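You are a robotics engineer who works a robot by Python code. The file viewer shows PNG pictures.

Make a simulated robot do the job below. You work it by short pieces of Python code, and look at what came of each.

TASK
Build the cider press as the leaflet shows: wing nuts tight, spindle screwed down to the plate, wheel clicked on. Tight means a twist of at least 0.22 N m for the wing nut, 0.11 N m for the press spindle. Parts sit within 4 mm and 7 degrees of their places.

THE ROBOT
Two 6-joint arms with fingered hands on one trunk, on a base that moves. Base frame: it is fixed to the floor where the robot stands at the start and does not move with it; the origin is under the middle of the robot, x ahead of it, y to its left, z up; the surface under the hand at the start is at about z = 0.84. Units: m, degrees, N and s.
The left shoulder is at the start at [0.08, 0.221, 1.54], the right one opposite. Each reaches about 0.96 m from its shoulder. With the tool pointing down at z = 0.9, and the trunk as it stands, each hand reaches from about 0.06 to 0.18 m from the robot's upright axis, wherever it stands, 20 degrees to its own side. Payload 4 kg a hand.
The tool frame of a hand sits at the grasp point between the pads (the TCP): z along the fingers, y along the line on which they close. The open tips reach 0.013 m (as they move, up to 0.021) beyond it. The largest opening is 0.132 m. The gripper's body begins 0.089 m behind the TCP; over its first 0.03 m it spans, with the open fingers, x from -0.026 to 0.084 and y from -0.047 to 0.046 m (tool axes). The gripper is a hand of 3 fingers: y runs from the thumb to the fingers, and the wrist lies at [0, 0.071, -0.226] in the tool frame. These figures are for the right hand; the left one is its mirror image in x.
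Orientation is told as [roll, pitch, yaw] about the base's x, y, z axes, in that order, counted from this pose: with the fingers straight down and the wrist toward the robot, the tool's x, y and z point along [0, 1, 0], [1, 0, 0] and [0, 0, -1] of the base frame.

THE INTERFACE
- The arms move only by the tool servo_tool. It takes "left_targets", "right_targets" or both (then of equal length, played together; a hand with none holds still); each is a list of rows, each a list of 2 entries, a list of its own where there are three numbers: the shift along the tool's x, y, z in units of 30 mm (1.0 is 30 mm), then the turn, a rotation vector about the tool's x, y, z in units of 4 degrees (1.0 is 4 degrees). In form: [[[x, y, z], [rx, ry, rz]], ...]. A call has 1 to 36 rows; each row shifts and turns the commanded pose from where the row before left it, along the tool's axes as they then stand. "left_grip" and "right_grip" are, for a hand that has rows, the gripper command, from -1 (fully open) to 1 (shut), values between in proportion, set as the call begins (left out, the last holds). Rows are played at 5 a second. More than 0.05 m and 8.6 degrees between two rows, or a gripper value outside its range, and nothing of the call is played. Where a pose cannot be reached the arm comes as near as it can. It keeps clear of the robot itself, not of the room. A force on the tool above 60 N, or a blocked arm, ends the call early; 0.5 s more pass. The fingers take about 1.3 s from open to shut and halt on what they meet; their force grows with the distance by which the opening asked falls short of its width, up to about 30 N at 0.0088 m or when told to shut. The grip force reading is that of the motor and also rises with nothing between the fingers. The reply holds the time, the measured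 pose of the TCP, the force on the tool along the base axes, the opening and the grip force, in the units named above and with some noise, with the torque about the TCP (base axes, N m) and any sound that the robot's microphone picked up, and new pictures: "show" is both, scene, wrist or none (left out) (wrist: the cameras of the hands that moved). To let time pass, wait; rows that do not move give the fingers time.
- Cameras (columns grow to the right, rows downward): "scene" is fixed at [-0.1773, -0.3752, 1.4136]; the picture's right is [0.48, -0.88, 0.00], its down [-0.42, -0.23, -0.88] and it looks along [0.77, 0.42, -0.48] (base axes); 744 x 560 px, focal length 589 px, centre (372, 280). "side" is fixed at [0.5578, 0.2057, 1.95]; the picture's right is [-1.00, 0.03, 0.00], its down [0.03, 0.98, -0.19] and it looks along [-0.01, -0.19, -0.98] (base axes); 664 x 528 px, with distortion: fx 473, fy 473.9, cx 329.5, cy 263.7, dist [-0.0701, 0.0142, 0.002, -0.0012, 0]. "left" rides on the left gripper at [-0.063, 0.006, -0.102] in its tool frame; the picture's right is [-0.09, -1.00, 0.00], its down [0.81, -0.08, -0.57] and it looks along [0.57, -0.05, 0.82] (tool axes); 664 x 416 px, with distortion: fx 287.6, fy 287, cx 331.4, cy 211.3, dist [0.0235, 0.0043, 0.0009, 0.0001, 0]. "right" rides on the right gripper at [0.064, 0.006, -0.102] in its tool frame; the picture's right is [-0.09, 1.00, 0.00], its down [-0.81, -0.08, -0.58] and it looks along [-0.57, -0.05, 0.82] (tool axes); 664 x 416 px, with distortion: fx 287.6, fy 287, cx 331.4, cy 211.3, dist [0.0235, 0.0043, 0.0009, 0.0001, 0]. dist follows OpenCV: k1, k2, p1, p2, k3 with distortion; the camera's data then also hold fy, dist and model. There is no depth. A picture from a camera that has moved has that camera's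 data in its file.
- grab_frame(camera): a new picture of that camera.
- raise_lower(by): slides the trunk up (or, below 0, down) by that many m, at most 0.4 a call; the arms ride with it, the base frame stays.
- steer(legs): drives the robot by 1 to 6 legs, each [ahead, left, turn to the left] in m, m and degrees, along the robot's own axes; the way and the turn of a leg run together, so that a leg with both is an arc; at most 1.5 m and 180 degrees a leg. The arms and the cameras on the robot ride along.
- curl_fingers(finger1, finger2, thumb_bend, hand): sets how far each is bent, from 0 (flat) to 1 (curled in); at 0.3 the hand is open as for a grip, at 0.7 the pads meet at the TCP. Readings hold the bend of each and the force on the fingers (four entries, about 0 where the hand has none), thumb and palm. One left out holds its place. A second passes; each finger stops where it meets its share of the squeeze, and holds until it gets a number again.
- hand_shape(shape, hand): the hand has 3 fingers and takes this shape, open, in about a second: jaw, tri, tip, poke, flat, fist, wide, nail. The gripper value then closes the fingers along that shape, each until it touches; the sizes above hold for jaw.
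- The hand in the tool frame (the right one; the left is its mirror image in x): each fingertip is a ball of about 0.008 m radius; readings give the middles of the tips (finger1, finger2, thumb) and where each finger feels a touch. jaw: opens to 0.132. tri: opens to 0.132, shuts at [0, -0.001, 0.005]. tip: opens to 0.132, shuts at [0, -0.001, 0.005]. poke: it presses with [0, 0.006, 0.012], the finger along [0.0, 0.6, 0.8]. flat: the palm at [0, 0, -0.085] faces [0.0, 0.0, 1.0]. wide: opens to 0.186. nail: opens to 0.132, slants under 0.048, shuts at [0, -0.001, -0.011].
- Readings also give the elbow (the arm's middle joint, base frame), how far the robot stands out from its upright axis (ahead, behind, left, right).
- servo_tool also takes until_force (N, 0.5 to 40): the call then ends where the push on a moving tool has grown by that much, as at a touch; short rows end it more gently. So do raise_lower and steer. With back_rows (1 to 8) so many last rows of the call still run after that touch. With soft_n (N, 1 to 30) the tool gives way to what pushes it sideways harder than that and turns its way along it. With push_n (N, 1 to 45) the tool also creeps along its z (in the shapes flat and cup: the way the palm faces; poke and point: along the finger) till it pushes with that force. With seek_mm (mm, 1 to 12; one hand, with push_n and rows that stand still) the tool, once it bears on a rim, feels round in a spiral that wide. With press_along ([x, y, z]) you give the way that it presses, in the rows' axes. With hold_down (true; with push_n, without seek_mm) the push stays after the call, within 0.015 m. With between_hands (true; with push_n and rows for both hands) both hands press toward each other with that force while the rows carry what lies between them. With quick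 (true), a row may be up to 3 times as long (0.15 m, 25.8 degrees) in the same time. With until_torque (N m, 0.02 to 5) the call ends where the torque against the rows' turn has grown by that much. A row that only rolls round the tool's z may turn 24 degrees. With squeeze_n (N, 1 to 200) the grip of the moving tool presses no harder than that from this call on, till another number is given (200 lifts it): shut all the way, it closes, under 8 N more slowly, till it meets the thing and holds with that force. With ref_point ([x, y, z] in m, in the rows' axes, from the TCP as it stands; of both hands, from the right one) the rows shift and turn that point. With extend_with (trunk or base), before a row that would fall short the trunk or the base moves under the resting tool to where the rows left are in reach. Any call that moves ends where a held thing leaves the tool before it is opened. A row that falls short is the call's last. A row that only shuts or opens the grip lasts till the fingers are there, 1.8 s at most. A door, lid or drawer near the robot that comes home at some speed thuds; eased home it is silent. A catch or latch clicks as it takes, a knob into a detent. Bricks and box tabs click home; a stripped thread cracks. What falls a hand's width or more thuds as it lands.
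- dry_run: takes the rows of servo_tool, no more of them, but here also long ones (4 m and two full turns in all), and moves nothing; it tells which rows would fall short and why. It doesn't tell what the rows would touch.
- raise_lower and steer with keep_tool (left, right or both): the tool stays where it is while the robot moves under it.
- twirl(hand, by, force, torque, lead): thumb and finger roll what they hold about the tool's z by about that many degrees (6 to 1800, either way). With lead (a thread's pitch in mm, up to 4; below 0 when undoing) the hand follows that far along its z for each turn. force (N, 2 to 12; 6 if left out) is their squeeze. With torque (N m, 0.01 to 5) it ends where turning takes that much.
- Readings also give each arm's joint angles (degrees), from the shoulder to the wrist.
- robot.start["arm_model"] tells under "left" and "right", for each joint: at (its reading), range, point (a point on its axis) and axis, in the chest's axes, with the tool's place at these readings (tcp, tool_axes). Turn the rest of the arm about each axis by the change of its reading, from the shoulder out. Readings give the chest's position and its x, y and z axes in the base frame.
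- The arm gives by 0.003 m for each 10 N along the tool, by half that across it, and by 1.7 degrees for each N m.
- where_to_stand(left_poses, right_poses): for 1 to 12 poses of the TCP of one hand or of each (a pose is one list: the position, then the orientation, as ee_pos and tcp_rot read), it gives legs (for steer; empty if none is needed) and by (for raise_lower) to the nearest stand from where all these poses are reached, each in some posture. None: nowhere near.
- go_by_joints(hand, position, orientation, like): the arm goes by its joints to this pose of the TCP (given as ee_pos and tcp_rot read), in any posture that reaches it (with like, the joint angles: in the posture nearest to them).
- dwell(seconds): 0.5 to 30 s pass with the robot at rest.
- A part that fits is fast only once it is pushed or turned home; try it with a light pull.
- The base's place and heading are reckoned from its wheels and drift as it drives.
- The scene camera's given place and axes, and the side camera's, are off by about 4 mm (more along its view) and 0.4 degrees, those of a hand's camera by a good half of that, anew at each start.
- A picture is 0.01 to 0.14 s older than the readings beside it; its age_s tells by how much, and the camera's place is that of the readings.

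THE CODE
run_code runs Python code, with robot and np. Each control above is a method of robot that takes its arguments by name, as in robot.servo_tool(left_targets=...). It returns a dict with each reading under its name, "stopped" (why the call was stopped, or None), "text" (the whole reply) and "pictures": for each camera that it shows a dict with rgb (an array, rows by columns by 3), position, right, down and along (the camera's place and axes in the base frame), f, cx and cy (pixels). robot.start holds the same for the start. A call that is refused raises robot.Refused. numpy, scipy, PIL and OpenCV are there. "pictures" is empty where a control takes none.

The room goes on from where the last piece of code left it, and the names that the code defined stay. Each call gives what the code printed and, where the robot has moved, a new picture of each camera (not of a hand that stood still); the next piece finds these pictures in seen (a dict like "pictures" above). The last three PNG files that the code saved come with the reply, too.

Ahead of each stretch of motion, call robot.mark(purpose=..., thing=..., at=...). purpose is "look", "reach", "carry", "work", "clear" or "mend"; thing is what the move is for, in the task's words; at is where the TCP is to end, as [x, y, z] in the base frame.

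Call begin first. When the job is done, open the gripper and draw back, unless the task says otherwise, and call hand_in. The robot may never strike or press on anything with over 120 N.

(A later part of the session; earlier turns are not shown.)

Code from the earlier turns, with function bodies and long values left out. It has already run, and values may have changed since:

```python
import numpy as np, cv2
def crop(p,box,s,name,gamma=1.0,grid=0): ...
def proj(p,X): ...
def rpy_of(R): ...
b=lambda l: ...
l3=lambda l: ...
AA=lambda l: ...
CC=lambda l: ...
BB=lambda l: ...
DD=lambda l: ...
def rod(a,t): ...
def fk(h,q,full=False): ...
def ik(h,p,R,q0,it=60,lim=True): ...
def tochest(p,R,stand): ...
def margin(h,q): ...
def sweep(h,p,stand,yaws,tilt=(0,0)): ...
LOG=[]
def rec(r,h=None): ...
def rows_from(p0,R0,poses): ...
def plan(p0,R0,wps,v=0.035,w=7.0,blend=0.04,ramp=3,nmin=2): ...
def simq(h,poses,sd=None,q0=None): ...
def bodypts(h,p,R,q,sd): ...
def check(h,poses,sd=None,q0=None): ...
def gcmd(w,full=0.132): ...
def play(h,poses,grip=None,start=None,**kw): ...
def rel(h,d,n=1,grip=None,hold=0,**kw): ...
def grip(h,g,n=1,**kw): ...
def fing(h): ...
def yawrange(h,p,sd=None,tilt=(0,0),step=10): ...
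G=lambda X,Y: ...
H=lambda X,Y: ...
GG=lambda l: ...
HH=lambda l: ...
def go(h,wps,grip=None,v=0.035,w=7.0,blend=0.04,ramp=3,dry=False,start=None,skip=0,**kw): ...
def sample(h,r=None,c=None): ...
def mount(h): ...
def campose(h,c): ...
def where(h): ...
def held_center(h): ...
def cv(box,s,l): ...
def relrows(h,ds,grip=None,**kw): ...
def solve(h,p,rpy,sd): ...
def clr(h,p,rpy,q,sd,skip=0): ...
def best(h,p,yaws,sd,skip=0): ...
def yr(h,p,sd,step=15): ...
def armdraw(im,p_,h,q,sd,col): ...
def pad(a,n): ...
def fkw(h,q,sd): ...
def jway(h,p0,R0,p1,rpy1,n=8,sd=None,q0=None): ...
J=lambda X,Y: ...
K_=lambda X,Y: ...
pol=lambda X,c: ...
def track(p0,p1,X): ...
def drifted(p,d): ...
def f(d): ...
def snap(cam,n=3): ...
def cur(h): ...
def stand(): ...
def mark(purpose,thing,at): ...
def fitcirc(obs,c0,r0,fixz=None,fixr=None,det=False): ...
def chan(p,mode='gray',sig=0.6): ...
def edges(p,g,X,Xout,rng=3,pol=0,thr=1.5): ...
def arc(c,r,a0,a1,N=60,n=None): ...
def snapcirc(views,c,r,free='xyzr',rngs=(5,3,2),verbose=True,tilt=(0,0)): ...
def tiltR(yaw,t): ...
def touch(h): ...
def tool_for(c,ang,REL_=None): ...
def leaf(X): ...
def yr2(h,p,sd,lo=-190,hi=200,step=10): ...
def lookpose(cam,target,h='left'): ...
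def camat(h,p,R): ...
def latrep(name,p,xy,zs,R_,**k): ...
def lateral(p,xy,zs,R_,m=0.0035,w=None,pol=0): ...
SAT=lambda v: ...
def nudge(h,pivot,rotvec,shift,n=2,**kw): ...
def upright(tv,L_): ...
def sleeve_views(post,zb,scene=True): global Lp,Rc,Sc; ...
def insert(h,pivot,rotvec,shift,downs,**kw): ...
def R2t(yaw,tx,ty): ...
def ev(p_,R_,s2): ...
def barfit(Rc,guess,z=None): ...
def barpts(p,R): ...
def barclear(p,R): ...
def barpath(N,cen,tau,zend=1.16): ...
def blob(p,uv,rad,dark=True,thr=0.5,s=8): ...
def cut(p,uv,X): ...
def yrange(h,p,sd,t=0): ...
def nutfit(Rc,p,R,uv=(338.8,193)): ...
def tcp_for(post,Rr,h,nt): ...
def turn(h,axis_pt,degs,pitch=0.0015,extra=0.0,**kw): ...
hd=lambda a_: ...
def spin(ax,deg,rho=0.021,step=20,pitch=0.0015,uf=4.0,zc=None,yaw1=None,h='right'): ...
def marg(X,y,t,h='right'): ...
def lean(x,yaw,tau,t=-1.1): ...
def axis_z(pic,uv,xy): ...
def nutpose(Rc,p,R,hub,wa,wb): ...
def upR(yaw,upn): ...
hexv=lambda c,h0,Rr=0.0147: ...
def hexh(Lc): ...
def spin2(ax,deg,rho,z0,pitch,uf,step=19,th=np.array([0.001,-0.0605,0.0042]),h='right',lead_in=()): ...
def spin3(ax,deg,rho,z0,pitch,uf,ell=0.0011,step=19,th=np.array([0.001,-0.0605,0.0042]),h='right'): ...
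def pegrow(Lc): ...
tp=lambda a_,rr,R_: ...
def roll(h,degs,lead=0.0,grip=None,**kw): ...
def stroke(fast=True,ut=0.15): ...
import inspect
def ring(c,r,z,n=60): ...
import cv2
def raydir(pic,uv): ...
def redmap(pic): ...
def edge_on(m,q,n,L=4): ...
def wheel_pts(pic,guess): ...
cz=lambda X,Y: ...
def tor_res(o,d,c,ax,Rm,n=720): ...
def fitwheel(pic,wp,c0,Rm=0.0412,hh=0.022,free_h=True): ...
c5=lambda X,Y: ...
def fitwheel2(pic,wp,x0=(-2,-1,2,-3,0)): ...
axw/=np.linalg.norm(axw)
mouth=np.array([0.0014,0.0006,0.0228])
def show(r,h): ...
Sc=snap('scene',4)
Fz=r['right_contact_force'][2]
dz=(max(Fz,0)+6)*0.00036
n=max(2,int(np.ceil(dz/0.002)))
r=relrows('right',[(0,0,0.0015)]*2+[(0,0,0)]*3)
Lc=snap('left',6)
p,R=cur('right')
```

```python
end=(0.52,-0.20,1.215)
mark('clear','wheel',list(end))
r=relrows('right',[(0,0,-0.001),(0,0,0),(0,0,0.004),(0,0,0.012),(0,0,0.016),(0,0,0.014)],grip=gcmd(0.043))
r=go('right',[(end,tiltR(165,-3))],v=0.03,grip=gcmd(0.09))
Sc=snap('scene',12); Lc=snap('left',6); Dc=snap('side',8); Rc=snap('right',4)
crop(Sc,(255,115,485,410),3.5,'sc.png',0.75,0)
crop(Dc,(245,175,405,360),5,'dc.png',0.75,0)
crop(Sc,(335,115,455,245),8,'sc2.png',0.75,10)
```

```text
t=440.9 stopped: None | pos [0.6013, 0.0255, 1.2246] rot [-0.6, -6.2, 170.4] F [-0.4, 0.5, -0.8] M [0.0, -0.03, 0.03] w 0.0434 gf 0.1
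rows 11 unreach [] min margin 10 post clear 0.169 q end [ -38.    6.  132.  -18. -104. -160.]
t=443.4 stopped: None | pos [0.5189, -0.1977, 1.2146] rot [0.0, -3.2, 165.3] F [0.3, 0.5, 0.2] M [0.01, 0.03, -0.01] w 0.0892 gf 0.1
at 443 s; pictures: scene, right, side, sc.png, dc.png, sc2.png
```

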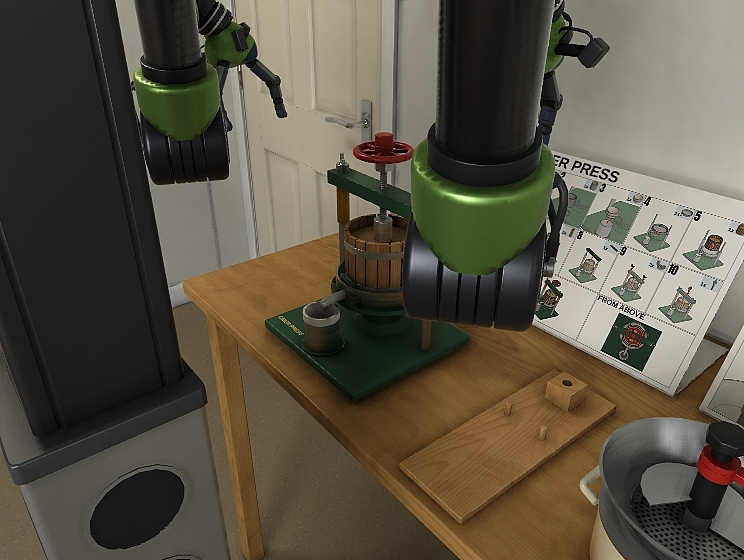

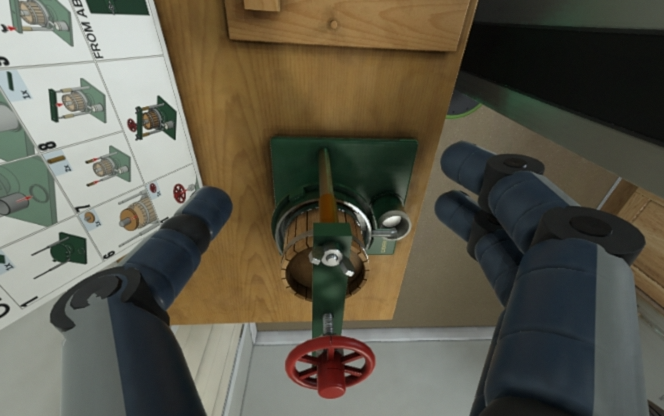

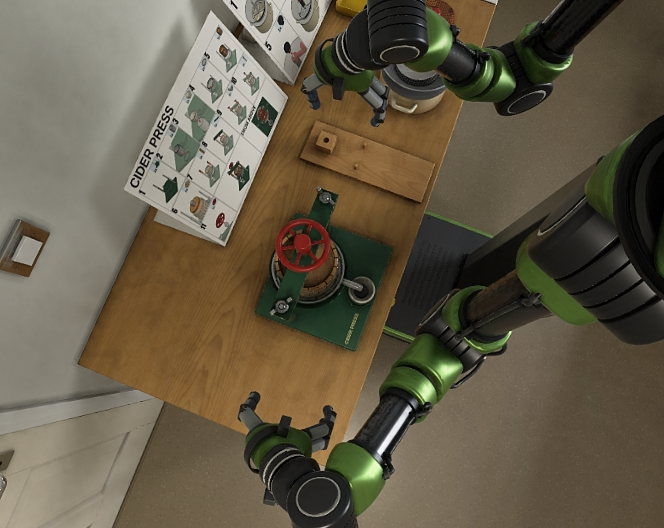

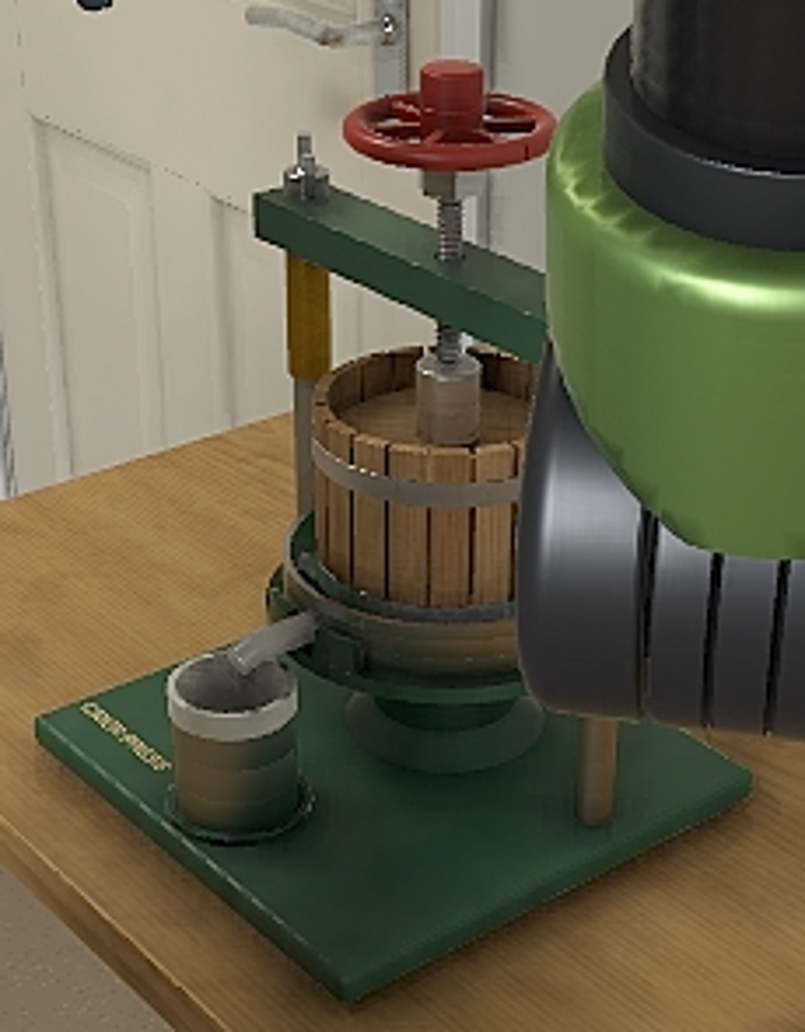

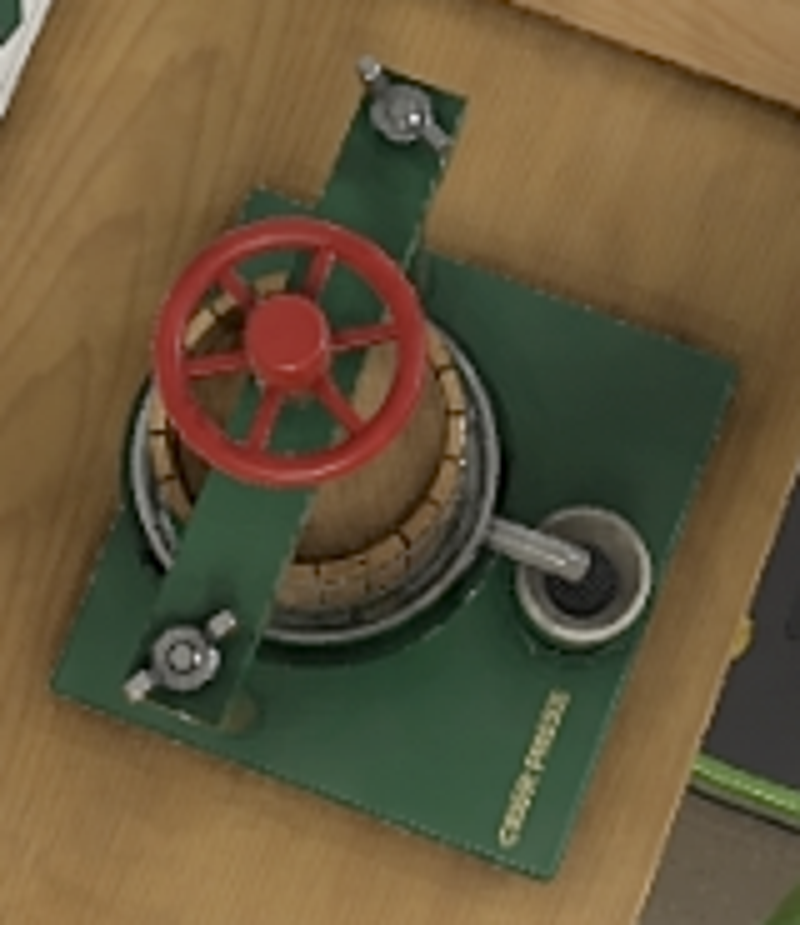

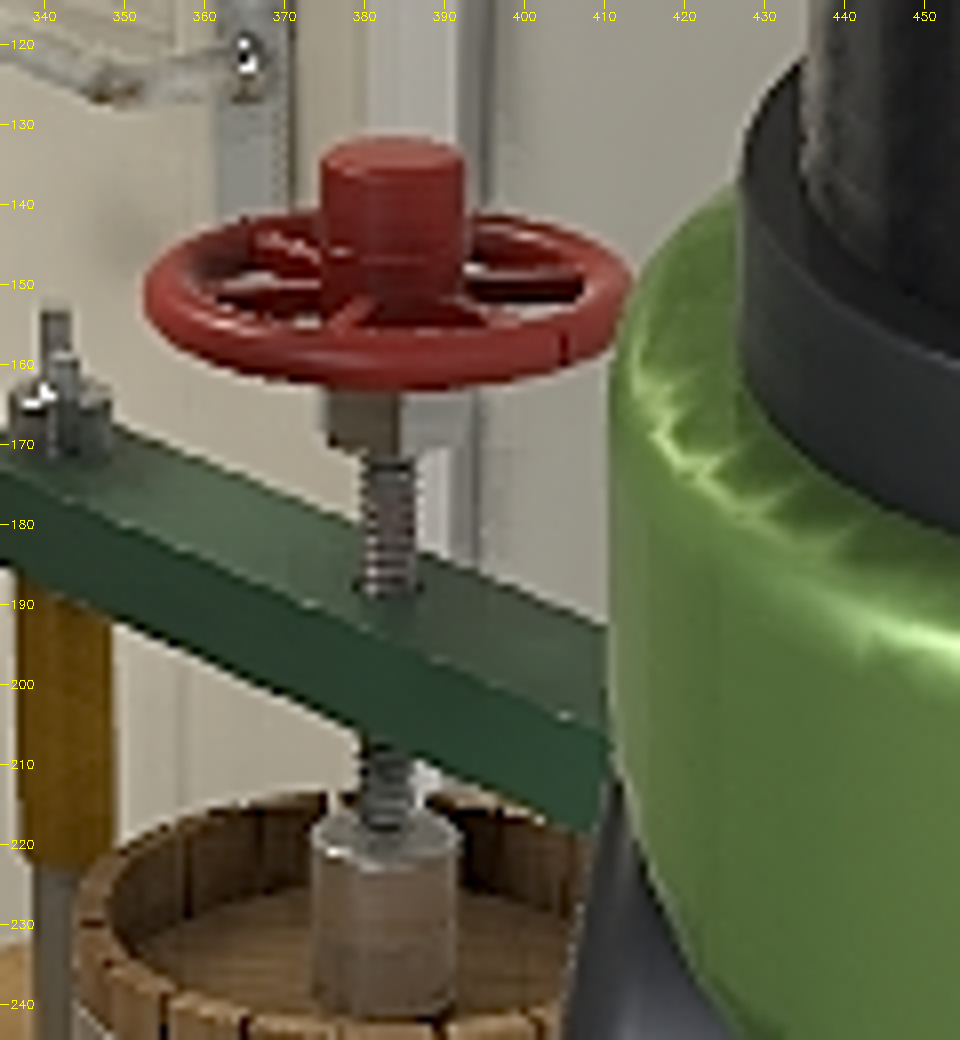

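```python
def up(im,s): return cv2.resize(np.asarray(im).astype(np.uint8),None,fx=s,fy=s,interpolation=cv2.INTER_CUBIC)
crop(Sc,(595,315,670,380),12,'lf.png',0.8,0)
crop(Lc,(240,120,420,370),4,'lc.png',0.75,0)
crop(Rc,(260,130,430,405),3.6,'rc.png',0.75,0)
for nm,uv in (('rim centre',(383.3,151.8)),('hex top',(383.5,157)),('knob top',(382.7,219.2))):
    print(nm,axis_z(Sc,uv,np.array([0.6006,0.0235])))
print([l for x in LOG for l in (x['text'].split('\n') if isinstance(x,dict) and 'text' in x else []) if l.startswith('heard')])
```

```text
rim centre [0.6007 0.0234 1.1585]
hex top [0.6008 0.023  1.1505]
knob top [0.6008 0.0232 1.0489]
['heard: snap']
at 443 s; pictures: lf.png, lc.png, rc.png
```

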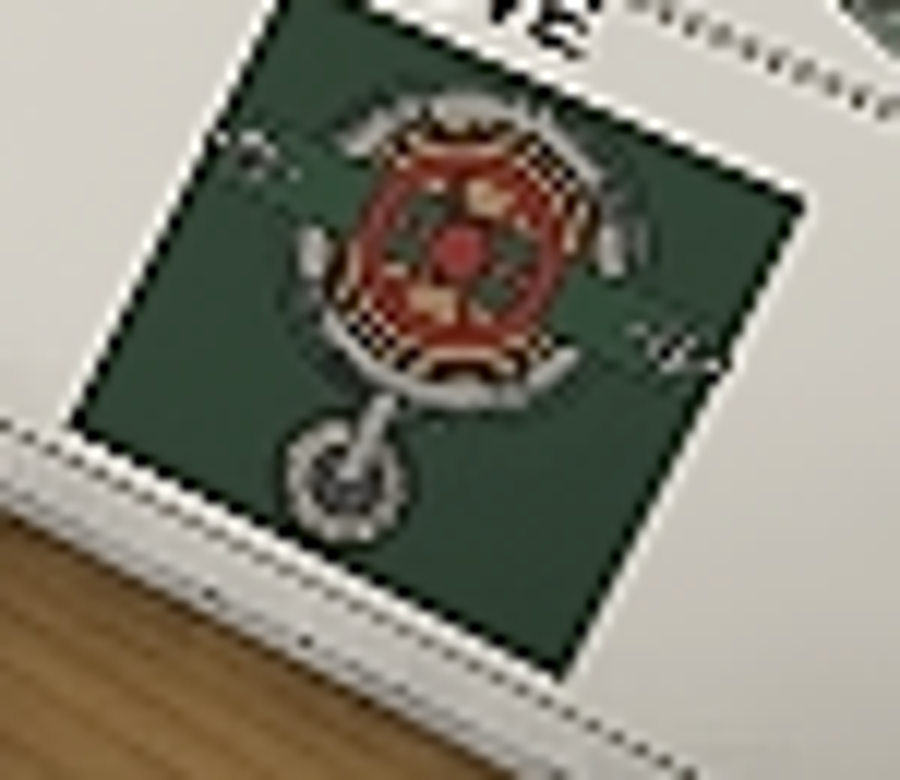

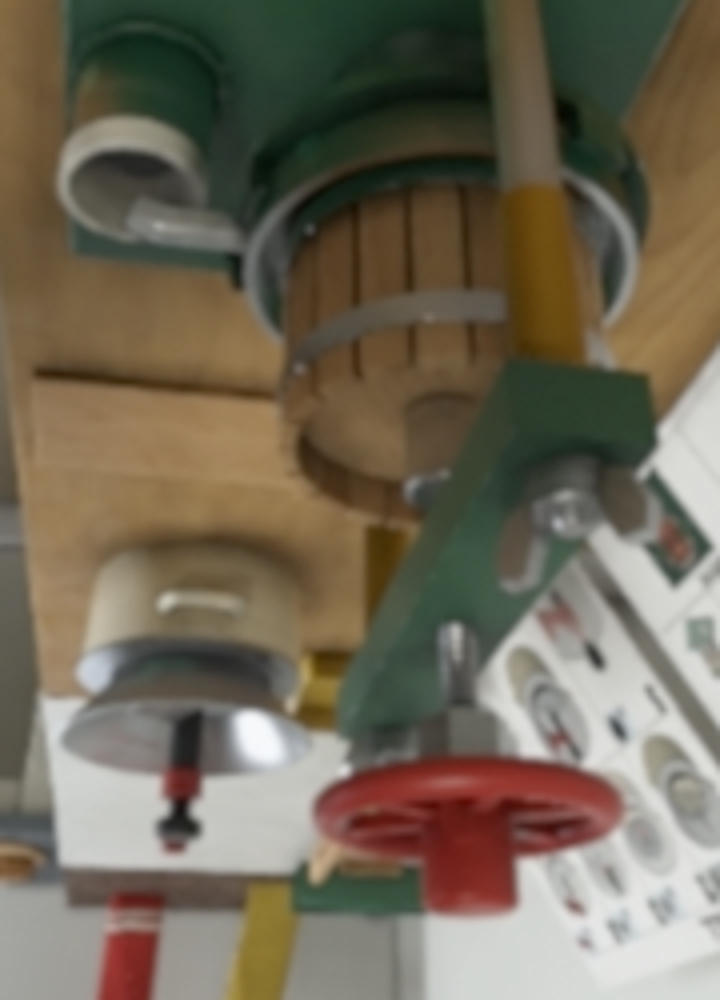

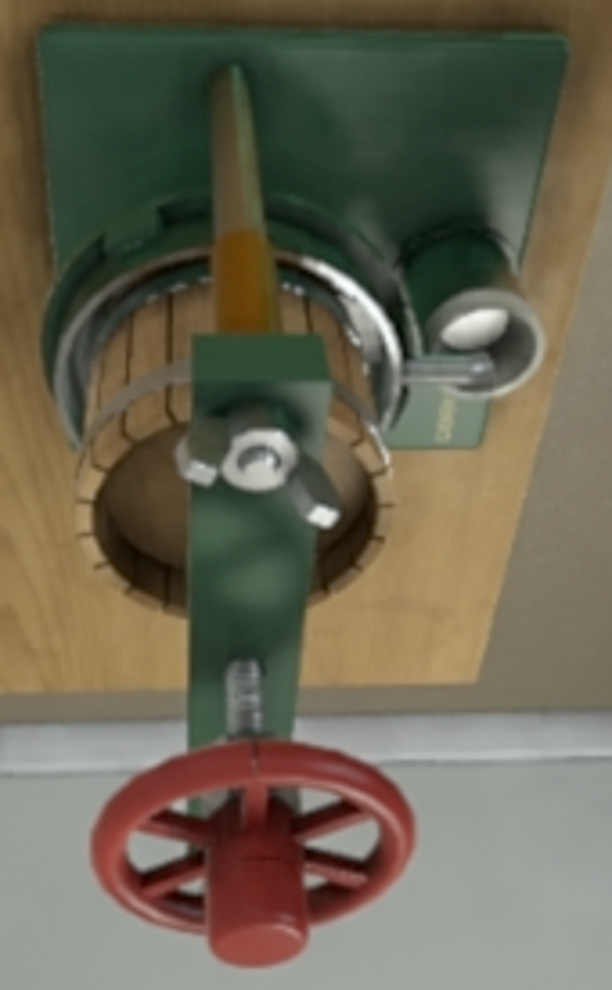

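Request:
hand_in()

```text
Handed in.
```

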